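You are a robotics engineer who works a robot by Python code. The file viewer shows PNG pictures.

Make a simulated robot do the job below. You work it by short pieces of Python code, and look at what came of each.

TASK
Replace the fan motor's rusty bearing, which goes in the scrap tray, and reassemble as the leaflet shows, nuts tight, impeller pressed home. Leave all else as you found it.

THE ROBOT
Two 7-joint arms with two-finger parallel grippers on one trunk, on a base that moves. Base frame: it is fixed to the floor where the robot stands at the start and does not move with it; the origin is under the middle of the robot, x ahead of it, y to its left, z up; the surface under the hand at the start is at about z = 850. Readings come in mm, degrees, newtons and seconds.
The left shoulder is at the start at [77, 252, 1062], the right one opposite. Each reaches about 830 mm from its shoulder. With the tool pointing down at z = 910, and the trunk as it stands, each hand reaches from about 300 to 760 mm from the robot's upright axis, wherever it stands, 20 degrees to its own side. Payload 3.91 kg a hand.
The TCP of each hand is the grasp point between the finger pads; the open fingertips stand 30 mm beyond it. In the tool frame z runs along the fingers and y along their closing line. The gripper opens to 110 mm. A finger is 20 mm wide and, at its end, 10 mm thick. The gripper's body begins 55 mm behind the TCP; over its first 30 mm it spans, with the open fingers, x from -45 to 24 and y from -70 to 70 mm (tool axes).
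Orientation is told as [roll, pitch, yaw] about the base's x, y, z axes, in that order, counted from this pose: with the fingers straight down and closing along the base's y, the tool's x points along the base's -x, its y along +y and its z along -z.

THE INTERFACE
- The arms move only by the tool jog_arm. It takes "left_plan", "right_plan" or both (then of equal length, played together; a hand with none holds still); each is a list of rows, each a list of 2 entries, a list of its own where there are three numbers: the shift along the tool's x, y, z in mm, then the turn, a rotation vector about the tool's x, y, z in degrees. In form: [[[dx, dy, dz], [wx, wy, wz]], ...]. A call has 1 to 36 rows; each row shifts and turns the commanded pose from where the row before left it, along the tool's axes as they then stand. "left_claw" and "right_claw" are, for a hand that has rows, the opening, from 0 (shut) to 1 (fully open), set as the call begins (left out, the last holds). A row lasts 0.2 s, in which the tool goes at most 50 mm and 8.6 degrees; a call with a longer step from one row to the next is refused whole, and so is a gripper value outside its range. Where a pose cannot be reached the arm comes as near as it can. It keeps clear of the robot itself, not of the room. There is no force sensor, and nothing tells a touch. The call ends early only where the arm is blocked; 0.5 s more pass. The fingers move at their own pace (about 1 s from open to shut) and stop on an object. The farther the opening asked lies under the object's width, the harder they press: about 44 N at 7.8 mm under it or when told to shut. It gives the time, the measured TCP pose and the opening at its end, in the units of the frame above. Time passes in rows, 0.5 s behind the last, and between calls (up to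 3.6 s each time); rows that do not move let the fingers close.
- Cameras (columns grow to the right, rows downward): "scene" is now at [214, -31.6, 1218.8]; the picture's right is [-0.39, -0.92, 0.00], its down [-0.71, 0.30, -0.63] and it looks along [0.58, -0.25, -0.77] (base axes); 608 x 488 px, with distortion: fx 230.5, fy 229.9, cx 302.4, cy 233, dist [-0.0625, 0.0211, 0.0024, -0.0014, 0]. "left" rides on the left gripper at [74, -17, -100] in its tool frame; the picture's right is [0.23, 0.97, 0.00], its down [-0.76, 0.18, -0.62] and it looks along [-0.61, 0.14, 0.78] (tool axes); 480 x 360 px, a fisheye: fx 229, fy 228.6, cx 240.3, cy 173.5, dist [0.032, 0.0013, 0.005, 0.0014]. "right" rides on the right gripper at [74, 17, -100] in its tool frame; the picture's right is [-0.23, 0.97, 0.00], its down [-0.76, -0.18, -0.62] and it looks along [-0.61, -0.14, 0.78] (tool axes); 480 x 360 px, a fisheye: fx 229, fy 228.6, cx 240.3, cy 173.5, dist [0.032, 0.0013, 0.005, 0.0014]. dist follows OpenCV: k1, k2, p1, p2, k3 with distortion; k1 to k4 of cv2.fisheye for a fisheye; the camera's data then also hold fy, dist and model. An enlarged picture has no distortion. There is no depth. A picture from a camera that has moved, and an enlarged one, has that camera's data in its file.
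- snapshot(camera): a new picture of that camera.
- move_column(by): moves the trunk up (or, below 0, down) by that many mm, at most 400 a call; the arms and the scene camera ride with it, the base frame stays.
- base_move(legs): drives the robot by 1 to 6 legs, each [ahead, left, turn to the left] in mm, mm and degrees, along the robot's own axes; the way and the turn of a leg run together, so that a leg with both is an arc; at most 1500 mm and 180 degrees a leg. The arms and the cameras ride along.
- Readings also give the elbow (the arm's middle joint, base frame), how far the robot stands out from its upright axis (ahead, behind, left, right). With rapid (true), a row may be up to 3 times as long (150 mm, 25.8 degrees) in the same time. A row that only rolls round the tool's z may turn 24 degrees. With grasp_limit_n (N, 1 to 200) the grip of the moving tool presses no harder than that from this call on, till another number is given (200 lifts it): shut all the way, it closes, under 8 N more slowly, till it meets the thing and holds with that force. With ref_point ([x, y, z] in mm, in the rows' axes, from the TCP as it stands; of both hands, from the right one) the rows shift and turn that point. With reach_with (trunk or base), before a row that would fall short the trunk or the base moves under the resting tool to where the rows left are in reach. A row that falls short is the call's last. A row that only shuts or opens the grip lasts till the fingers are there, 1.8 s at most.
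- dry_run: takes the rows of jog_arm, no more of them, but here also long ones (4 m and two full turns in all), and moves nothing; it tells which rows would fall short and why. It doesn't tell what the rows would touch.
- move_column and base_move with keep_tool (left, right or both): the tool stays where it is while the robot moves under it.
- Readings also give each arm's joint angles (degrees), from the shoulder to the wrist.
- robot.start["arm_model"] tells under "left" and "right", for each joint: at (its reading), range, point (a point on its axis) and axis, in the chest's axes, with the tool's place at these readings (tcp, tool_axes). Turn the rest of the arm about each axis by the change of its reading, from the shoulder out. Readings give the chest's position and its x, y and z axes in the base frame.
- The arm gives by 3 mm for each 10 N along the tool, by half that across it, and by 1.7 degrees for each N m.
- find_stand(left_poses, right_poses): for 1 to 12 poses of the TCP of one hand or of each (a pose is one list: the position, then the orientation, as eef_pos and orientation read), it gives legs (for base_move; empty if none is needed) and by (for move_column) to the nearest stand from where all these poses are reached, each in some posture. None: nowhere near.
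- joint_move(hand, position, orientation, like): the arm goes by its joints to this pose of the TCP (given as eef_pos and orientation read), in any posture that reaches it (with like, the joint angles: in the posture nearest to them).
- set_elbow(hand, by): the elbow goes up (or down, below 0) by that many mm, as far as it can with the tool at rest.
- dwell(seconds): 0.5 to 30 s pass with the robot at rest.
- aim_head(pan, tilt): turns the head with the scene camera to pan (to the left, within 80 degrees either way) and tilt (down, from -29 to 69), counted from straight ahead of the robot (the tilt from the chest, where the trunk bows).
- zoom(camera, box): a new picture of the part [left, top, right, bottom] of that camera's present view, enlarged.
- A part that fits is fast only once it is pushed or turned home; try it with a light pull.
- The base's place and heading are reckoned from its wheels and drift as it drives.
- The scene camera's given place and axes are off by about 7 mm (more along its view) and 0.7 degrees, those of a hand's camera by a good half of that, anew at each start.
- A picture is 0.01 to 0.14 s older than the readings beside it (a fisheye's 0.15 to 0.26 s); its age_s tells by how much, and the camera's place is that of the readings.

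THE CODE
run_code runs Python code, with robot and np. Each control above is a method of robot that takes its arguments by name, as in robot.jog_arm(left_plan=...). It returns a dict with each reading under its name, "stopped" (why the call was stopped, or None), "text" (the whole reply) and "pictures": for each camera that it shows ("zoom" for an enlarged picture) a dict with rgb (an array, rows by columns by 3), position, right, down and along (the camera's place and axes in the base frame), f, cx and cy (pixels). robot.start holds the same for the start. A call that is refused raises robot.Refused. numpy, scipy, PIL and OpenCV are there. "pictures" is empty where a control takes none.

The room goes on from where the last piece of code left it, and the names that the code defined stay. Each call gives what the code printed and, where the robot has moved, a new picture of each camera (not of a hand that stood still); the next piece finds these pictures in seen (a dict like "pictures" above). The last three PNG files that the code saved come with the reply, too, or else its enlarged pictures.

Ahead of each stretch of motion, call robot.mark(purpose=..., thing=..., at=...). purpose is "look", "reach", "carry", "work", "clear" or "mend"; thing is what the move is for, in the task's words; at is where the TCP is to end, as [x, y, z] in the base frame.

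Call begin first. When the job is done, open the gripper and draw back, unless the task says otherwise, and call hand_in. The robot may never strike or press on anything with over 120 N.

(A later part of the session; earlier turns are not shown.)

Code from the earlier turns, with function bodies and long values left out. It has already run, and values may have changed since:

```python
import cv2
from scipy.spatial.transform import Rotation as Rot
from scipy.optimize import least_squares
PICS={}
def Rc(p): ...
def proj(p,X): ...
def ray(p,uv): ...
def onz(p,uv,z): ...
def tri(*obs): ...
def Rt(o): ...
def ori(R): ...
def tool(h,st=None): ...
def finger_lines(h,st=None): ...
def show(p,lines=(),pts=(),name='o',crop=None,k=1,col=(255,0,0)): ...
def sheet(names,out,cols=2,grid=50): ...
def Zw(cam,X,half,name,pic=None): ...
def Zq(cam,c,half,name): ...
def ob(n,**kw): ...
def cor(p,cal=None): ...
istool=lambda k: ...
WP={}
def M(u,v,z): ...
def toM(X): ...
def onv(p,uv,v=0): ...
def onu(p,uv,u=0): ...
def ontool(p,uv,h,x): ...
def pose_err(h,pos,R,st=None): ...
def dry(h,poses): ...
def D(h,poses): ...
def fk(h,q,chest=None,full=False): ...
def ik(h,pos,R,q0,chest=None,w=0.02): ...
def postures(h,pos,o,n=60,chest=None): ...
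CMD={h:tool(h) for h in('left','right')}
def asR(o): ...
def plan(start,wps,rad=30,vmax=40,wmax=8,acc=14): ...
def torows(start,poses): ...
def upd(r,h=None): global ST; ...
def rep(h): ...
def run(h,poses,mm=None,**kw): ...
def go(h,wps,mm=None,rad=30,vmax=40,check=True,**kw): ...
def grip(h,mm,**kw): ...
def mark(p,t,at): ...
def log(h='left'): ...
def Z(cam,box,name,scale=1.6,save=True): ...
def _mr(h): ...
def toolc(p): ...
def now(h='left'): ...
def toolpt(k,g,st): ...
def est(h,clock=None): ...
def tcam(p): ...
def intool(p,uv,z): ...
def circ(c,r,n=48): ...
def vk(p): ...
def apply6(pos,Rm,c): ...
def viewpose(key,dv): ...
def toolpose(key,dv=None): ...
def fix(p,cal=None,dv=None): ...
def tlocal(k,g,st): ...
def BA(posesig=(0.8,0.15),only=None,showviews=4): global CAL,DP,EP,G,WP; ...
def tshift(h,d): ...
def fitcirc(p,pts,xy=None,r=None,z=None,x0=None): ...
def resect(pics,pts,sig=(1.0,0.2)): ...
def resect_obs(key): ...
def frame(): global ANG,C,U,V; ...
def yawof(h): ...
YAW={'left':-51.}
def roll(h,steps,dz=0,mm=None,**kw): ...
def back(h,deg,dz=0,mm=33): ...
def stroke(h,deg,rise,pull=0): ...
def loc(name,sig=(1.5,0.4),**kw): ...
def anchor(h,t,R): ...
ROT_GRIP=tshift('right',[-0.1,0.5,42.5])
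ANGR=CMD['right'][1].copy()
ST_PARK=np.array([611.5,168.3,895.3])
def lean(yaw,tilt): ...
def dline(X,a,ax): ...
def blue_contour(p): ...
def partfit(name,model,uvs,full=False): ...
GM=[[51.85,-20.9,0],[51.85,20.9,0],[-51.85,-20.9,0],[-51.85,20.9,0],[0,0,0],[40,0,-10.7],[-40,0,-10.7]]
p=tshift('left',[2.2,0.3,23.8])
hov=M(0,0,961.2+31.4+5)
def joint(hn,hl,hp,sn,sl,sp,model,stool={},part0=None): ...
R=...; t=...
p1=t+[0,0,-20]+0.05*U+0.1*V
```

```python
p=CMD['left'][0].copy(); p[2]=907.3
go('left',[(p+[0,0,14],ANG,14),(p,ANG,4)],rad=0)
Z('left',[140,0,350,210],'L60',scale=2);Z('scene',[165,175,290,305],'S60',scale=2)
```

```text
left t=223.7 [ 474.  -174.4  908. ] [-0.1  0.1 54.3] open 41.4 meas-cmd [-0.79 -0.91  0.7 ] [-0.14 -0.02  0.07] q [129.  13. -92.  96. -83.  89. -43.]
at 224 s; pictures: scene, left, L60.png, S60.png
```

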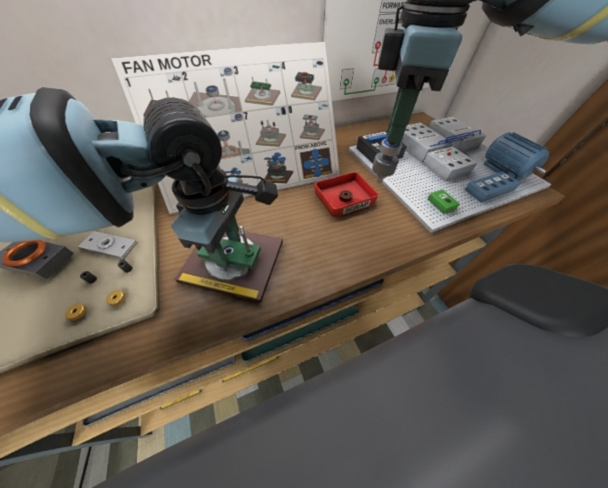

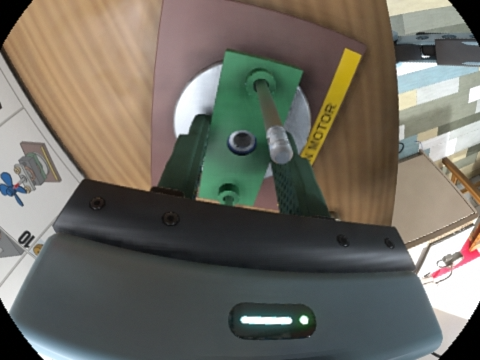

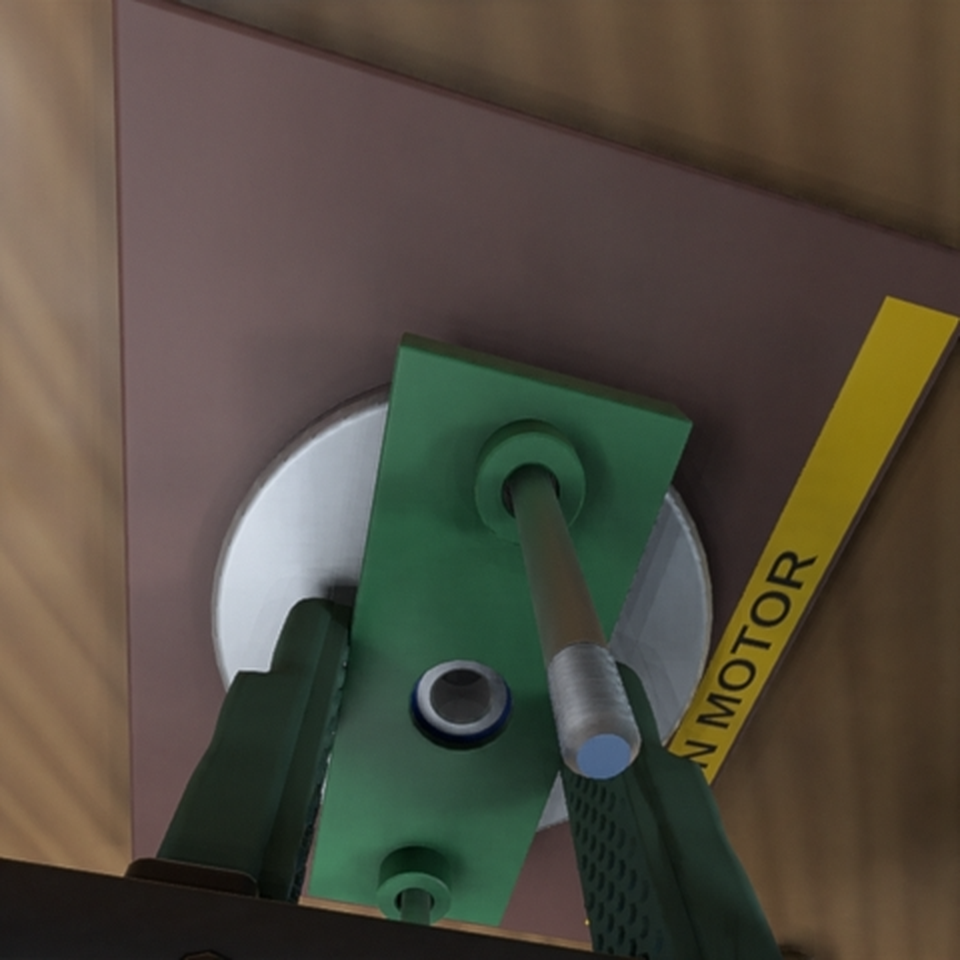

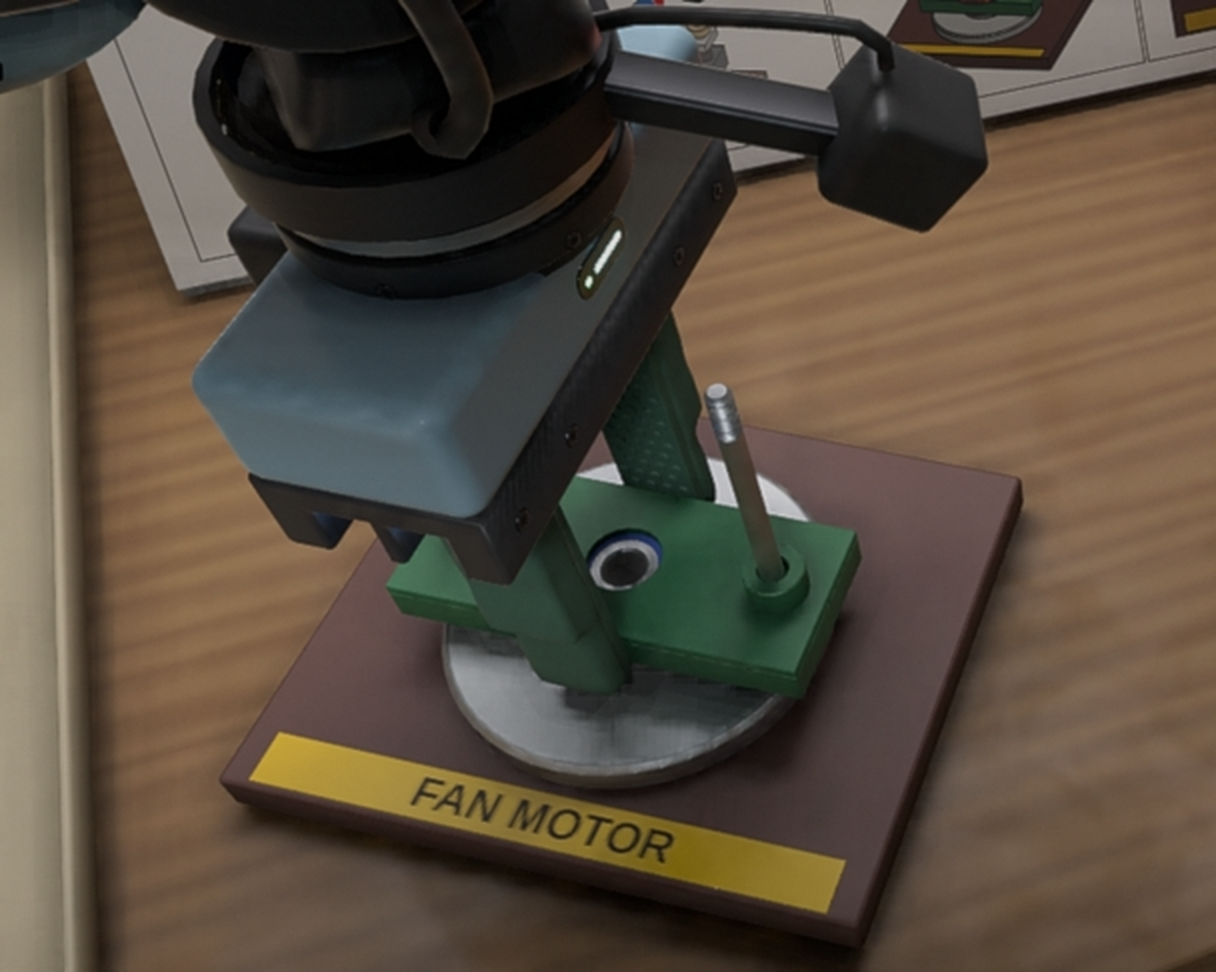

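```python
mark('clear','green board',CMD['left'][0])
grip('left',54)
hov=ST_PARK+[0,0,28]
mark('reach','stator',hov)
p0=CMD['left'][0]
go('left',[([*p0[:2],1022],ANG),([*hov[:2],1010],ANG),(hov,ANG,25)],rad=[22,55],mm=72)
Z('left',[150,20,340,210],'L61',scale=2.2);Z('scene',[165,175,290,305],'S61',scale=2)
```

```text
left t=224.3 [ 473.8 -174.4  907.8] [-0.1  0.1 54.2] open 54.4 meas-cmd [-0.99 -0.91  0.5 ] [-0.14 -0.02 -0.03] q [129.  13. -92.  96. -84.  89. -43.]
left t=228.3 [609.4 167.  923.9] [-0.1  0.1 54.2] open 72.8 meas-cmd [-2.1 -1.3  0.6] [-0.14 -0.02 -0.03] q [128.  46. -91.  76. -87.  94. -96.]
at 228 s; pictures: scene, left, L61.png, S61.png
```

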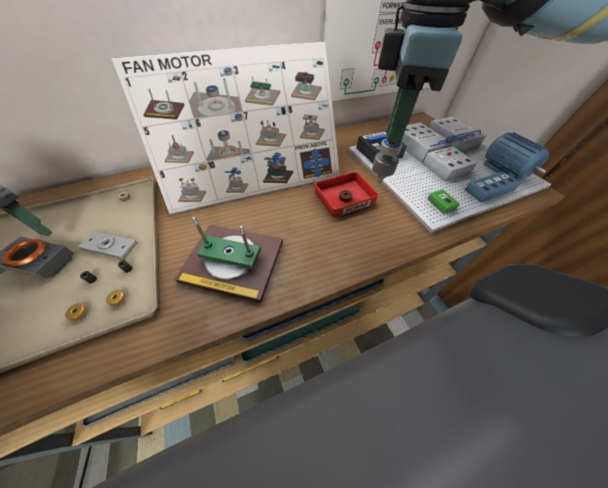

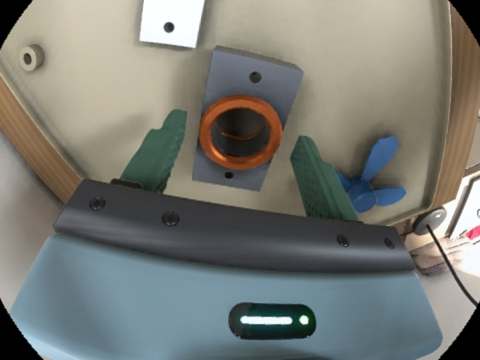

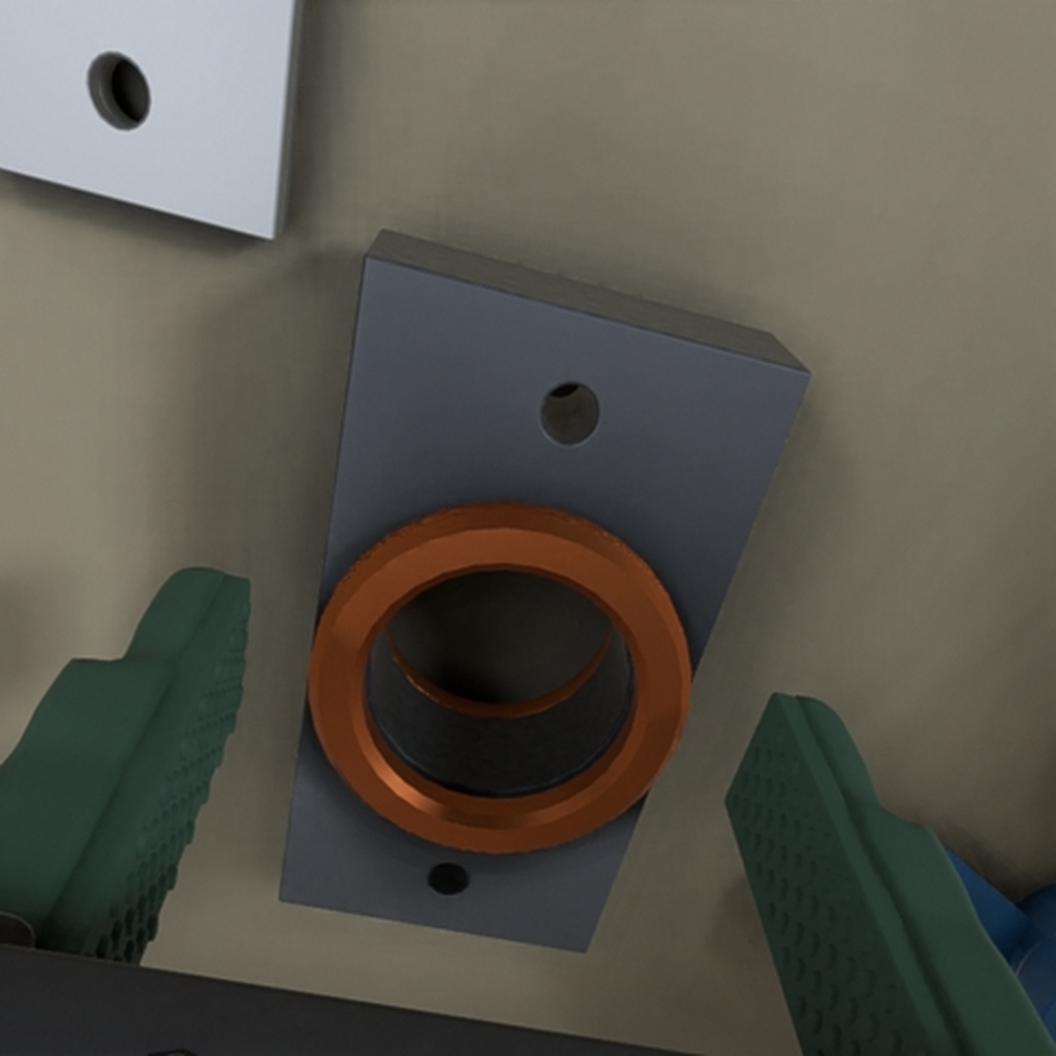

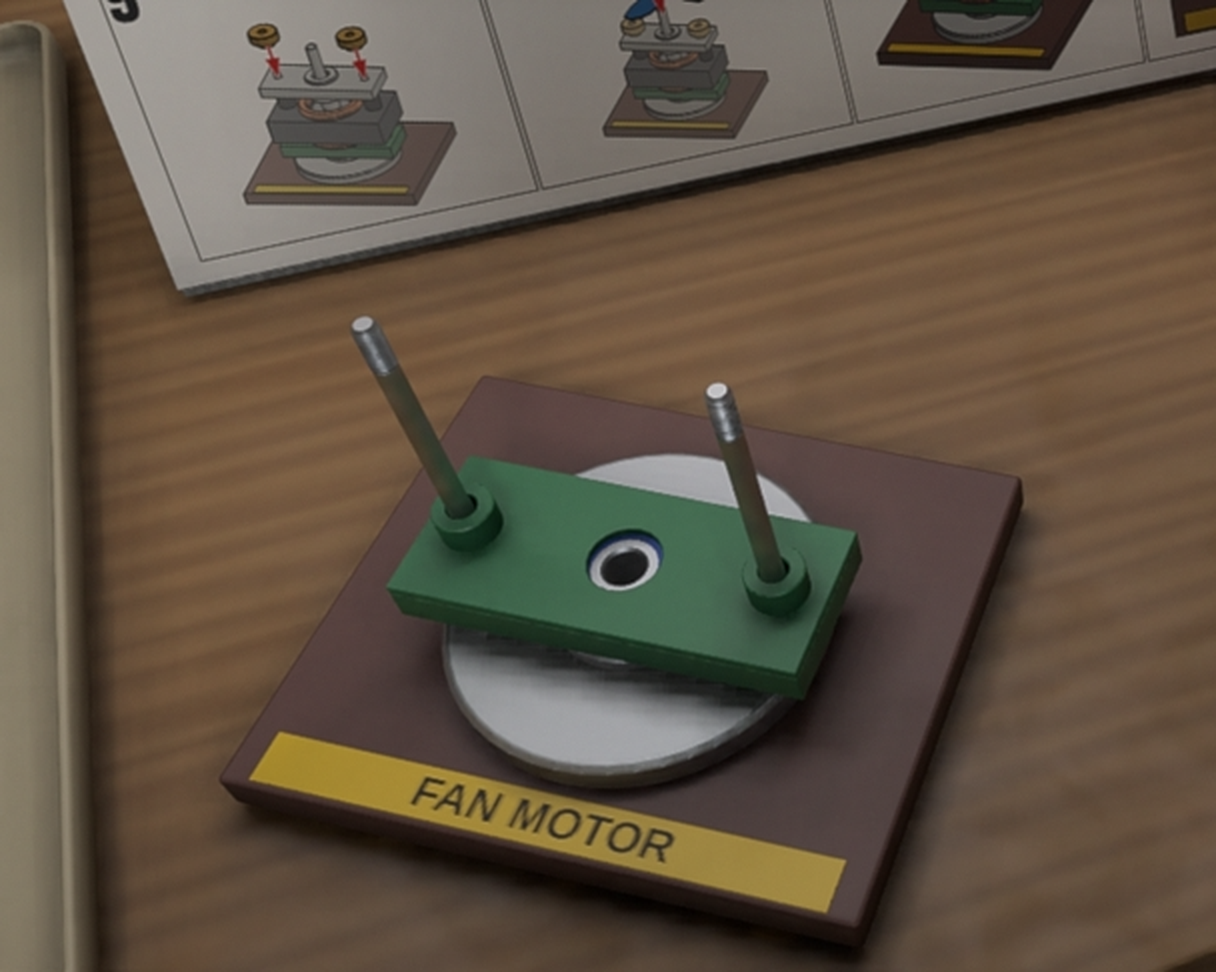

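```python
joint('L60',dict(labFR=(887,295),studR=(604,756,2)),{0:(400,345),1:(692,425),3:(499,925),4:(461,705),5:(529,492),6:(413,899)},
 'S60',dict(labNL=(248,781),labFL=(279,734),labNR=(828,913),labFR=(846,861),studR=(717,391)),{0:(855,531),1:(797,674),3:(387,590)},GM,dict(Ls_pb=(520,520),Ls_pa=(571,436),Ls_ma=(679,256),Ls_mb=(717,190)))
joint('L44',dict(labFR=(890,280),studR=(607,739,2)),{0:(402,332),1:(693,409),3:(501,917),4:(463,694),5:(531,477),6:(415,889)},
 'S41',dict(labNL=(247,779),labFL=(278,733),labNR=(828,912),labFR=(846,861)),{0:(854,533),1:(796,676),3:(386,592),2:(467,457)},GM)
SM=[[51.7,-28.5,0],[51.7,28.5,0],[-51.7,-28.5,0],[-51.7,28.5,0],[40,0,0],[-40,0,0]]
s1=partfit('L61',SM,[(365,256),(810,374),(280,899),(585,952),(570,413),(448,879)])
s0=partfit('L41',[SM[i] for i in(0,1,4,5)],[(333,348),(764,463),(531,498),(412,907)])
```

```text
hand [  0.3    0.31 907.91] [-0.05  0.24 54.13] | part in tool [ 0.25 -0.1  19.99  0.07] | part at [ -0.04   0.43 887.92] yaw off -0.17 fit 1.5
hand [  1.9    0.05 908.21] [ 0.07  0.06 53.99] | part in tool [ 1.77 -0.07 21.26 -0.15] | part at [  0.11   0.08 886.95] yaw off -0.09 fit 1.3
L61 part in tool [-3.35 -0.1  41.29  0.02] res 1.5
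L41 part in tool [-0.2  -0.14  9.52  0.32] res 1.5
at 228 s; pictures: none, as the robot has not moved
```

```python
def shift(na,nb,c,h=28,sr=14):
    def g(n):
        a=cv2.GaussianBlur(PICS[n]['rgb'].astype(np.float32),(0,0),1.2); a=np.log(a+8)
        return np.sqrt(sum(cv2.Sobel(a[...,k],cv2.CV_32F,1,0)**2+cv2.Sobel(a[...,k],cv2.CV_32F,0,1)**2 for k in range(3)))
    A,B=g(na),g(nb); x,y=map(int,c)
    m=cv2.matchTemplate(B[y-h-sr:y+h+sr+1,x-h-sr:x+h+sr+1],A[y-h:y+h+1,x-h:x+h+1],cv2.TM_CCOEFF_NORMED); j,i=np.unravel_index(m.argmax(),m.shape)
    sub=lambda a,b,c:(a-c)/(2*(a-2*b+c))
    if 0<i<2*sr and 0<j<2*sr: return np.array([i-sr+sub(*m[j,i-1:i+2]),j-sr+sub(*m[j-1:j+2,i])]),round(float(m.max()),2)
    return np.array([i-sr,j-sr]),-1
for n,c in dict(labL=(262,757),labR=(836,886),baseBR=(1015,485),disc=(600,775),gFL=(392,600),gFR=(797,684),gBR=(853,540),hole=(622,560),bossR=(775,590)).items(): print(n,*shift('S41','S61',c))
s=fix(PICS['S41']); X=M(0,0,887); print('px per mm: U',proj(s,X+U)-proj(s,X),'V',proj(s,X+V)-proj(s,X),'z',proj(s,X+[0,0,1])-proj(s,X))
for n,c in dict(lab=(880,330),disc=(230,600),gN=(410,345),gN2=(680,415),boss=(500,470),hole=(440,700),gF=(490,900),stud=(607,739)).items(): print('hand',n,*shift('L44','L60',c,sr=22))
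```

```text
labL [ 1.39 -0.1 ] 0.99
labR [-0.1  -0.84] 0.98
baseBR [-0.29 -0.01] 0.99
disc [-1.69 -0.73] 0.82
gFL [ 3.3  -1.14] 0.99
gFR [ 1.71 -1.45] 0.91
gBR [ 1.78 -1.  ] 0.98
hole [-0.79 -0.19] 0.64
bossR [ 1.49 -1.07] 0.8
px per mm: U [-3.85 -0.78] V [ 1.75 -3.3 ] z [-1.   -2.38]
hand lab [-0.94 10.13] 0.99
hand disc [2.59 6.77] 0.98
hand gN [-1.77 13.34] 0.96
hand gN2 [-1.79 13.93] 0.98
hand boss [-1.06 13.21] 0.88
hand hole [-2.65  8.22] 0.48
hand gF [  8.93 -18.36] 0.57
hand stud [-3.63 15.69] 0.93
at 228 s; pictures: none, as the robot has not moved
```

```python
p=tshift('left',[-3.0,-0.1,30.0])
mark('reach','stator',p)
go('left',[(p,ANG)],vmax=12)
grip('left',0)
hov=M(0,0,1000)
mark('carry','stator',hov)
go('left',[(p+[0,0,45],ANG),([*p[:2],1020],ANG),(hov+[0,0,22],ANG),(hov,ANG,8)],rad=[0,50,12])
Z('left',[140,0,350,210],'L62',scale=2.2);Z('scene',[165,175,290,305],'S62',scale=2)
```

```text
left t=229.5 [612.2 170.3 891.2] [-0.1  0.1 54.2] open 72.8 meas-cmd [-1.13 -0.38 -2.1 ] [-0.14 -0.02 -0.03] q [125.  46. -91.  75. -88.  91. -96.]
left t=230.9 [611.8 169.9 891.9] [ 0.   0.2 54.2] open 57.7 meas-cmd [-1.53 -0.78 -1.4 ] [-0.16  0.12 -0.03] q [125.  45. -91.  75. -88.  91. -96.]
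left t=234.8 [ 474.1 -174.9 1001.8] [ 0.   0.1 54.3] open 57.7 meas-cmd [-0.5  -1.02  1.8 ] [-0.08  0.06  0.07] q [137.  12. -86.  92. -75.  96. -45.]
at 235 s; pictures: scene, left, L62.png, S62.png
```

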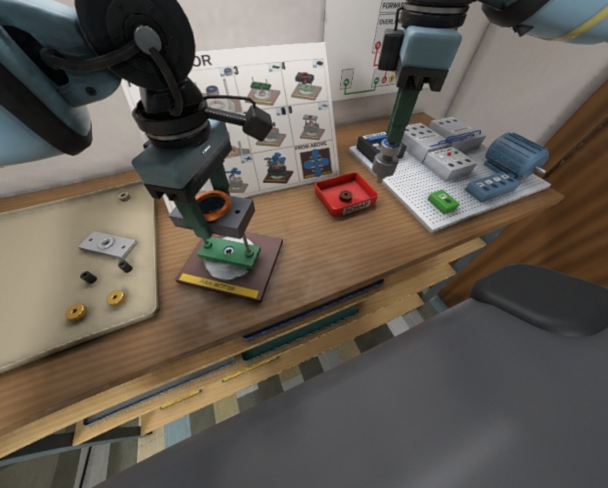

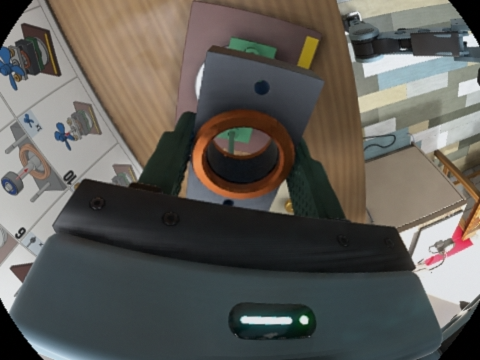

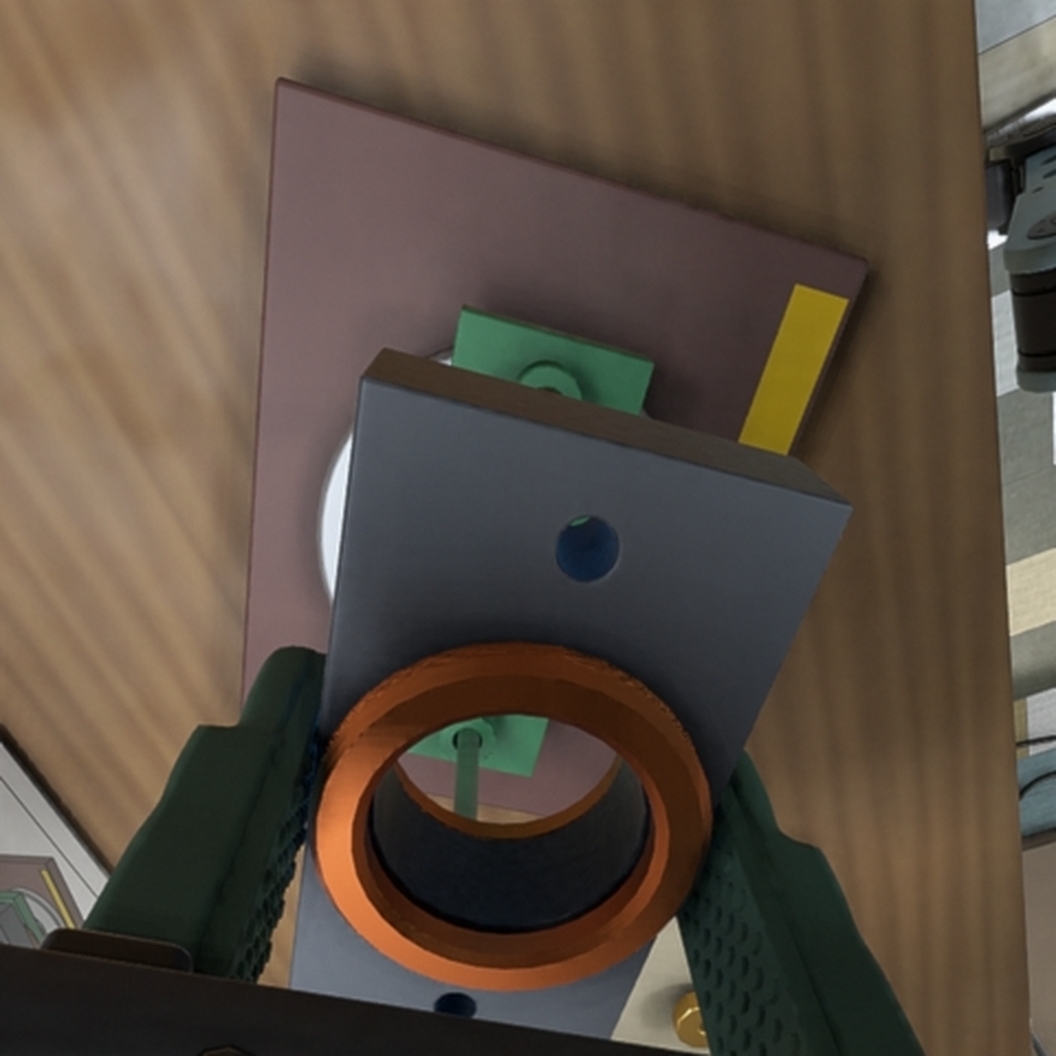

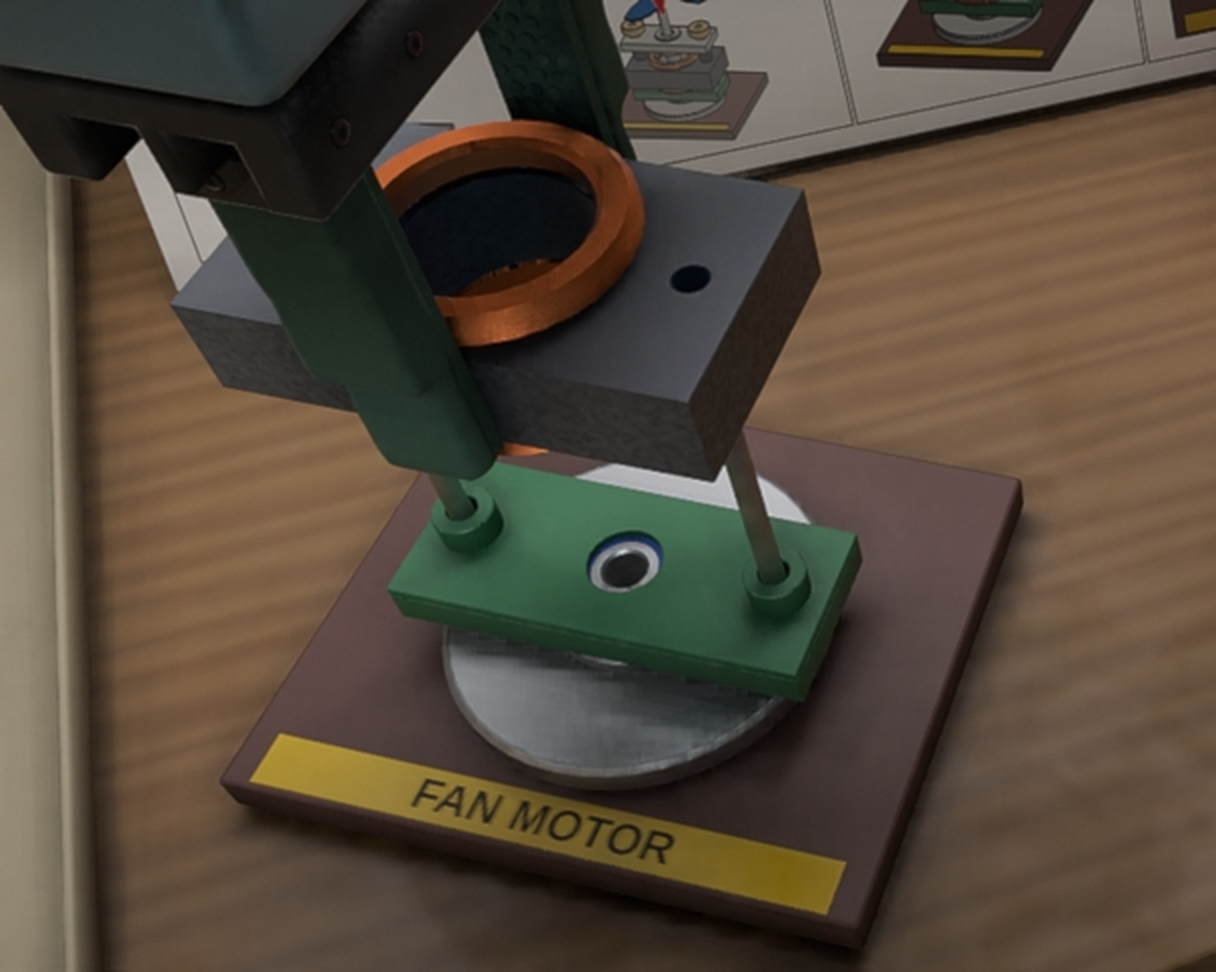

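```python
t,R,P,yaw=joint('L62',dict(labNR=(849,300),labFR=(797,284),bBR=(277,82,2)),{0:(361,378),1:(853,509),4:(587,548),5:(455,1006)},
 'S62',dict(labNL=(249,782),labFL=(280,735),labNR=(828,914),labFR=(846,862)),{0:(804,190),1:(690,402),3:(171,304),4:(690,278)},SM,dict(Ls_pb=(341,132),Ls_pa=(415,43)))
e=toM(P); assert np.hypot(*e[:2])<2.5 and abs(yaw-ANG)<1
anchor('left',t,R)
ST_TOP=t[2]-P[2]
p1=t-e[0]*U-e[1]*V; ya=ori(R)[2]-(yaw-ANG)
mark('carry','stator',[*p1[:2],920.7+ST_TOP])
go('left',[(p1-[0,0,2],ya),(p1-[0,0,22],ya)],vmax=4,rad=0); YAW['left']=ya
Z('left',[140,0,350,210],'L63',scale=2.2);Z('scene',[165,175,290,305],'S63',scale=2)
```

```text
hand [  -0.59    0.52 1000.84] [ 0.09  0.04 54.25] | part in tool [ 0.74 -0.07  6.53  0.07] | part at [ -1.33   0.58 994.31] yaw off -0.05 fit 1.5
left t=236.5 [ 475.2 -173.6  978.6] [ 0.   0.2 54.2] open 57.7 meas-cmd [ 0.22 -0.36 -0.24] [-0.16  0.12 -0.1 ] q [135.  13. -87.  93. -77.  95. -45.]
at 237 s; pictures: scene, left, L63.png, S63.png
```

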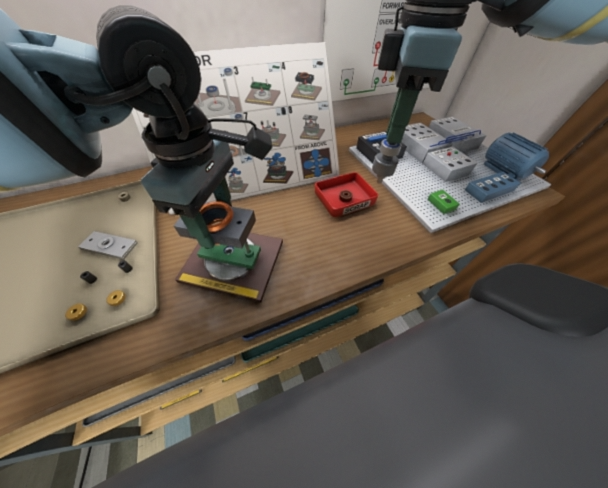

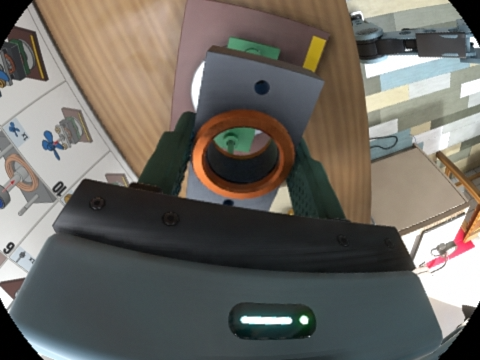

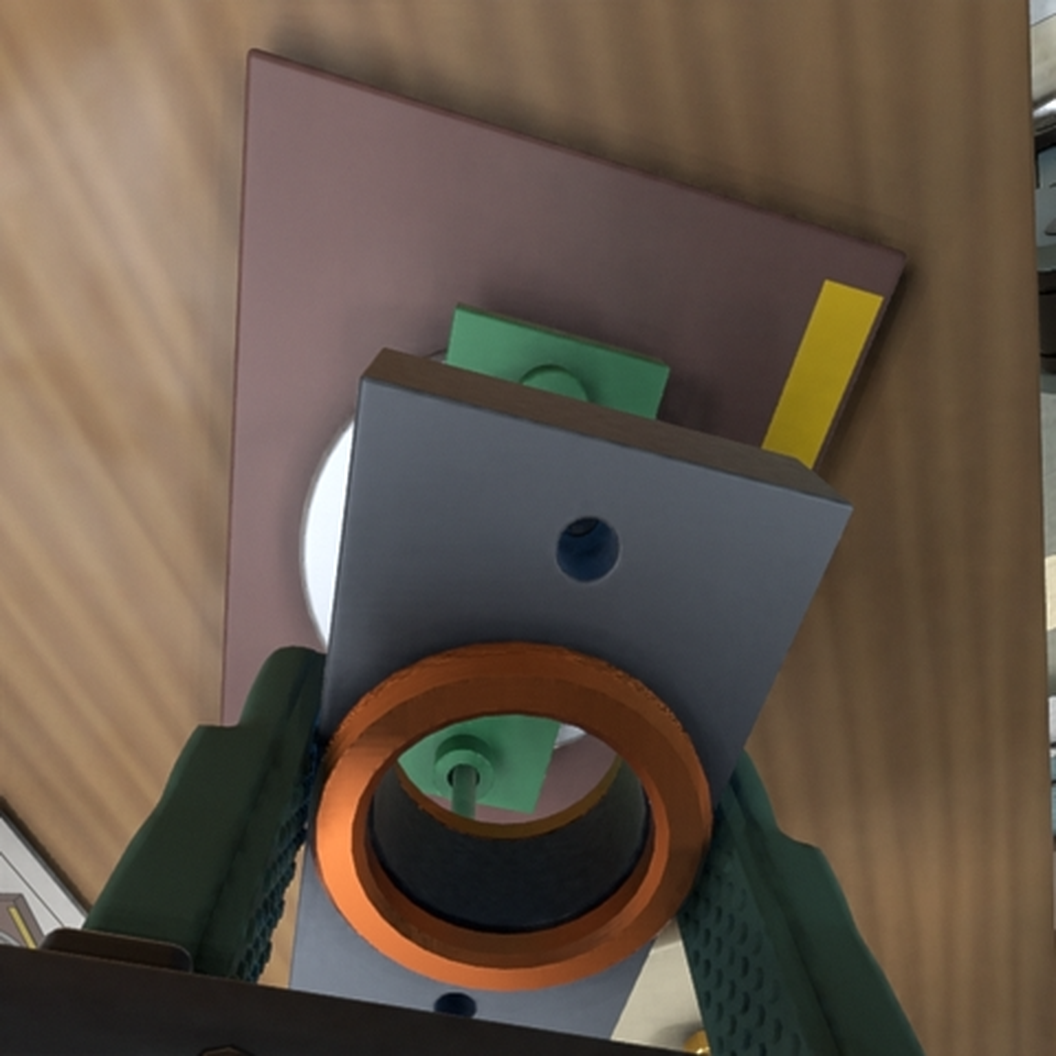

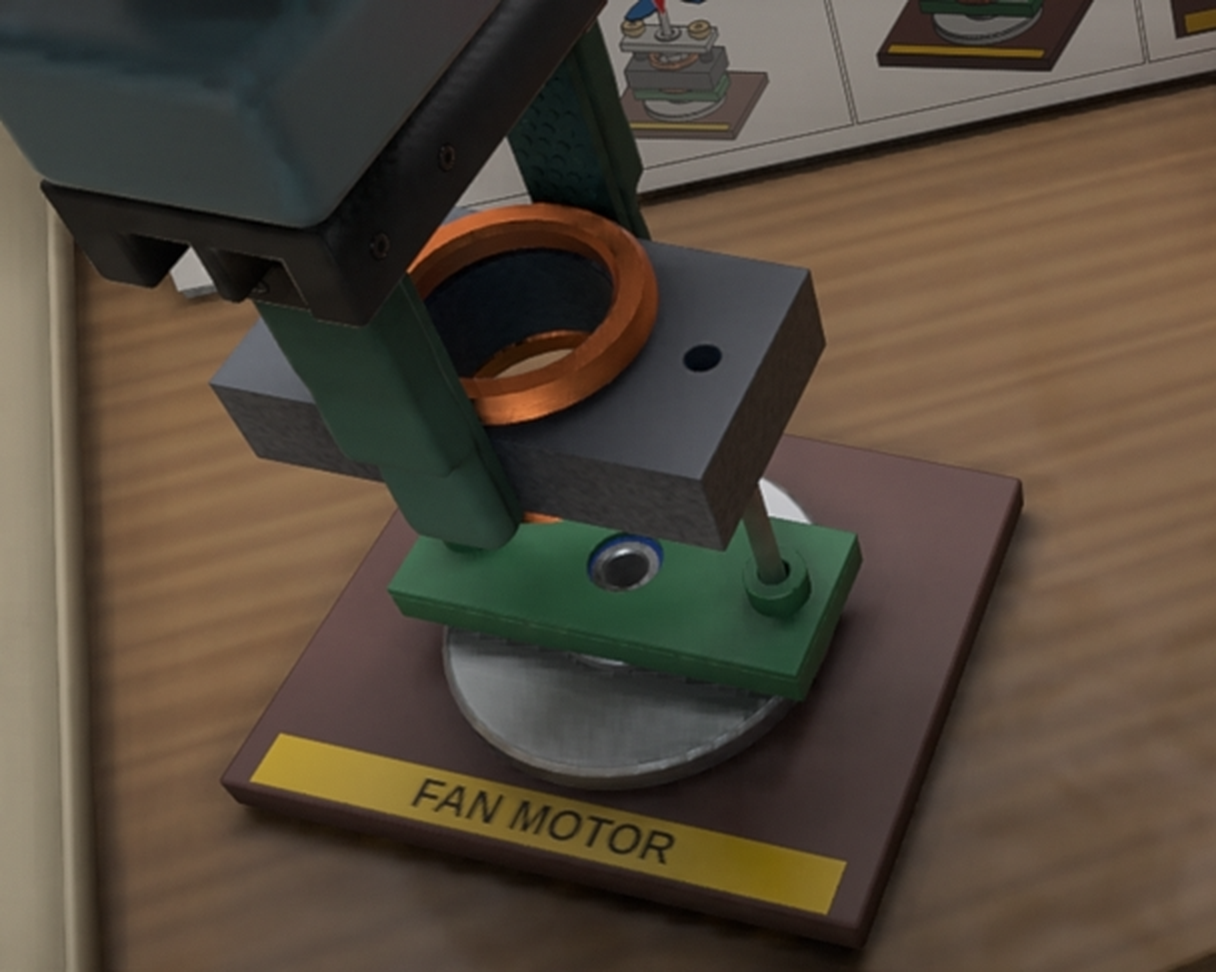

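```python
p=CMD['left'][0].copy(); p[2]=920.7+ST_TOP-1.8
go('left',[(p+[0,0,10],YAW['left'],12),(p,YAW['left'],4)],rad=0)
Z('left',[140,0,350,210],'L64',scale=2.2);Z('scene',[165,175,290,305],'S64',scale=2)
```

```text
left t=238.2 [ 475.6 -173.9  926.3] [-0.1  0.1 54.2] open 57.7 meas-cmd [ 0.62 -0.66  0.87] [-0.14 -0.02 -0.1 ] q [132.  13. -91.  95. -81.  90. -44.]
at 238 s; pictures: scene, left, L64.png, S64.png
```

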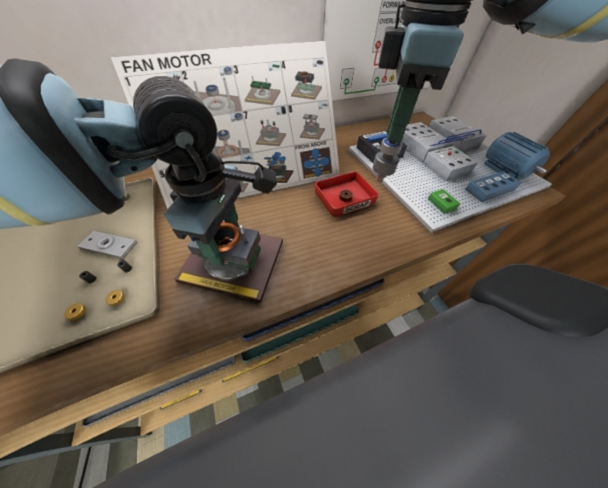

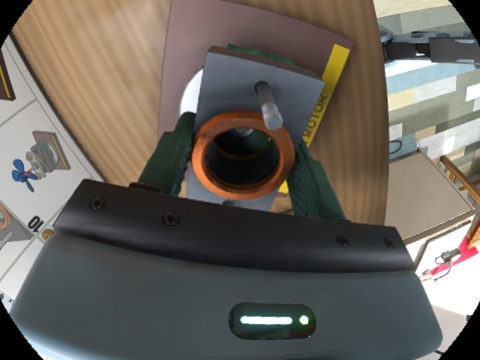

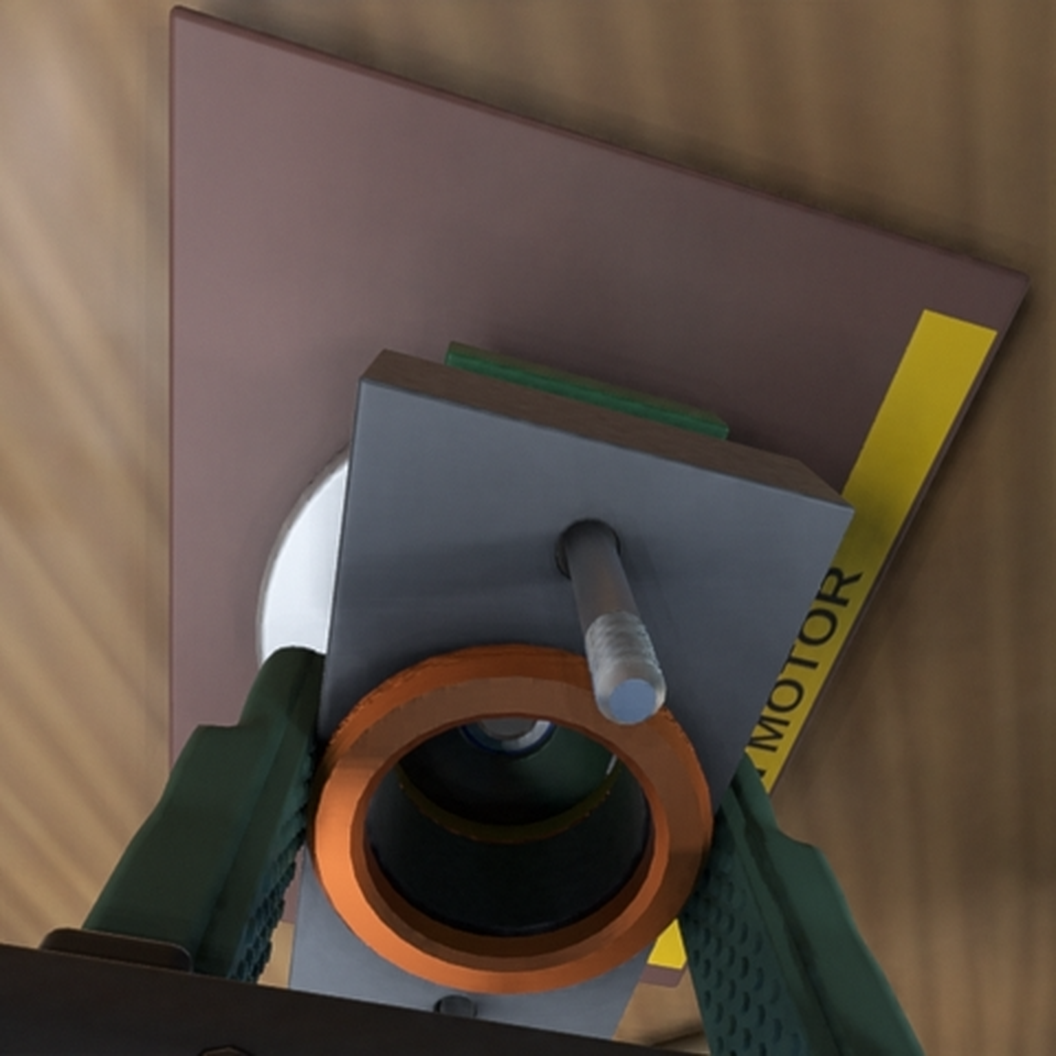

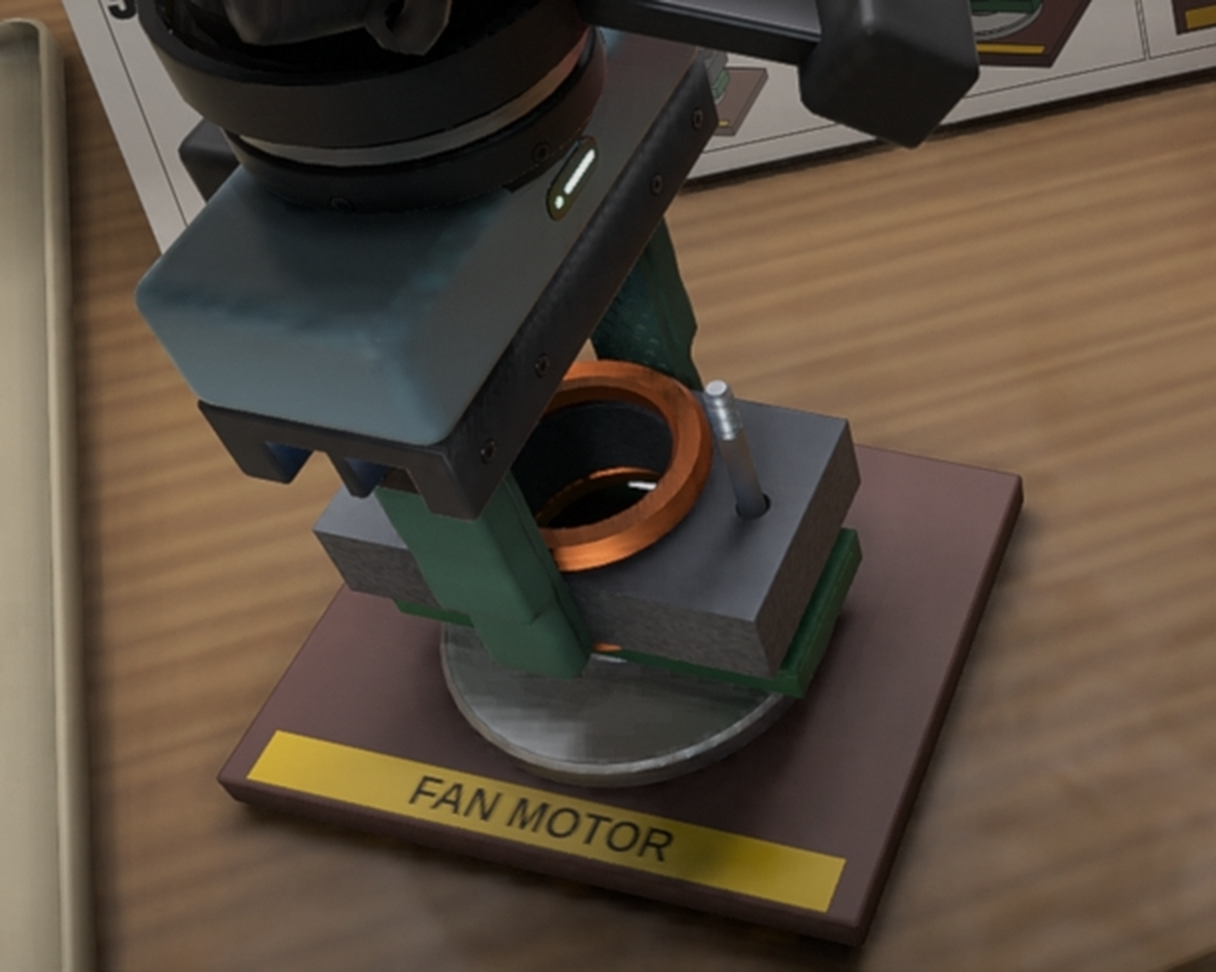

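```python
mark('clear','stator',CMD['left'][0])
grip('left',70)
hov=np.array([530.5,74,914.])
mark('reach','right spacer',hov)
p0=CMD['left'][0]
go('left',[([*p0[:2],1022],ANG),([*hov[:2],1005],ANG),(hov,ANG,25)],rad=[22,50]); YAW['left']=ANG
Z('scene',[175,195,265,267],'S65',scale=2)
hr=ROT_GRIP+[0,0,68]
mark('carry','rotor',hr)
go('right',[(ROT_GRIP+[0,0,120],ANGR),(hr,ANGR,16)],rad=16,vmax=32)
Z('right',[160,0,330,190],'R66',scale=2.2);Z('scene',[150,120,300,305],'S66',scale=2)
```

```text
left t=239.4 [ 475.8 -174.3  924.4] [ 0.   0.1 54.2] open 69.6 meas-cmd [ 0.82 -1.06 -1.03] [-0.08  0.06 -0.1 ] q [131.  13. -92.  96. -81.  90. -44.]
left t=242.6 [529.7  73.8 913. ] [ 0.   0.1 54.2] open 69.6 meas-cmd [-0.8 -0.2 -1. ] [-0.08  0.06 -0.03] q [128.  47. -90. 100. -86.  93. -72.]
right t=245.7 [ 475.9 -174.4 1052.7] [-0.1 -0.2 54. ] open 9.3 meas-cmd [ 1.71 -0.58 -0.8 ] [ 0.1  -0.2  -0.23] q [145.  12. -88.  88. 112. -98.  24.]
at 246 s; pictures: scene, right, left, S65.png, R66.png, S66.png
```

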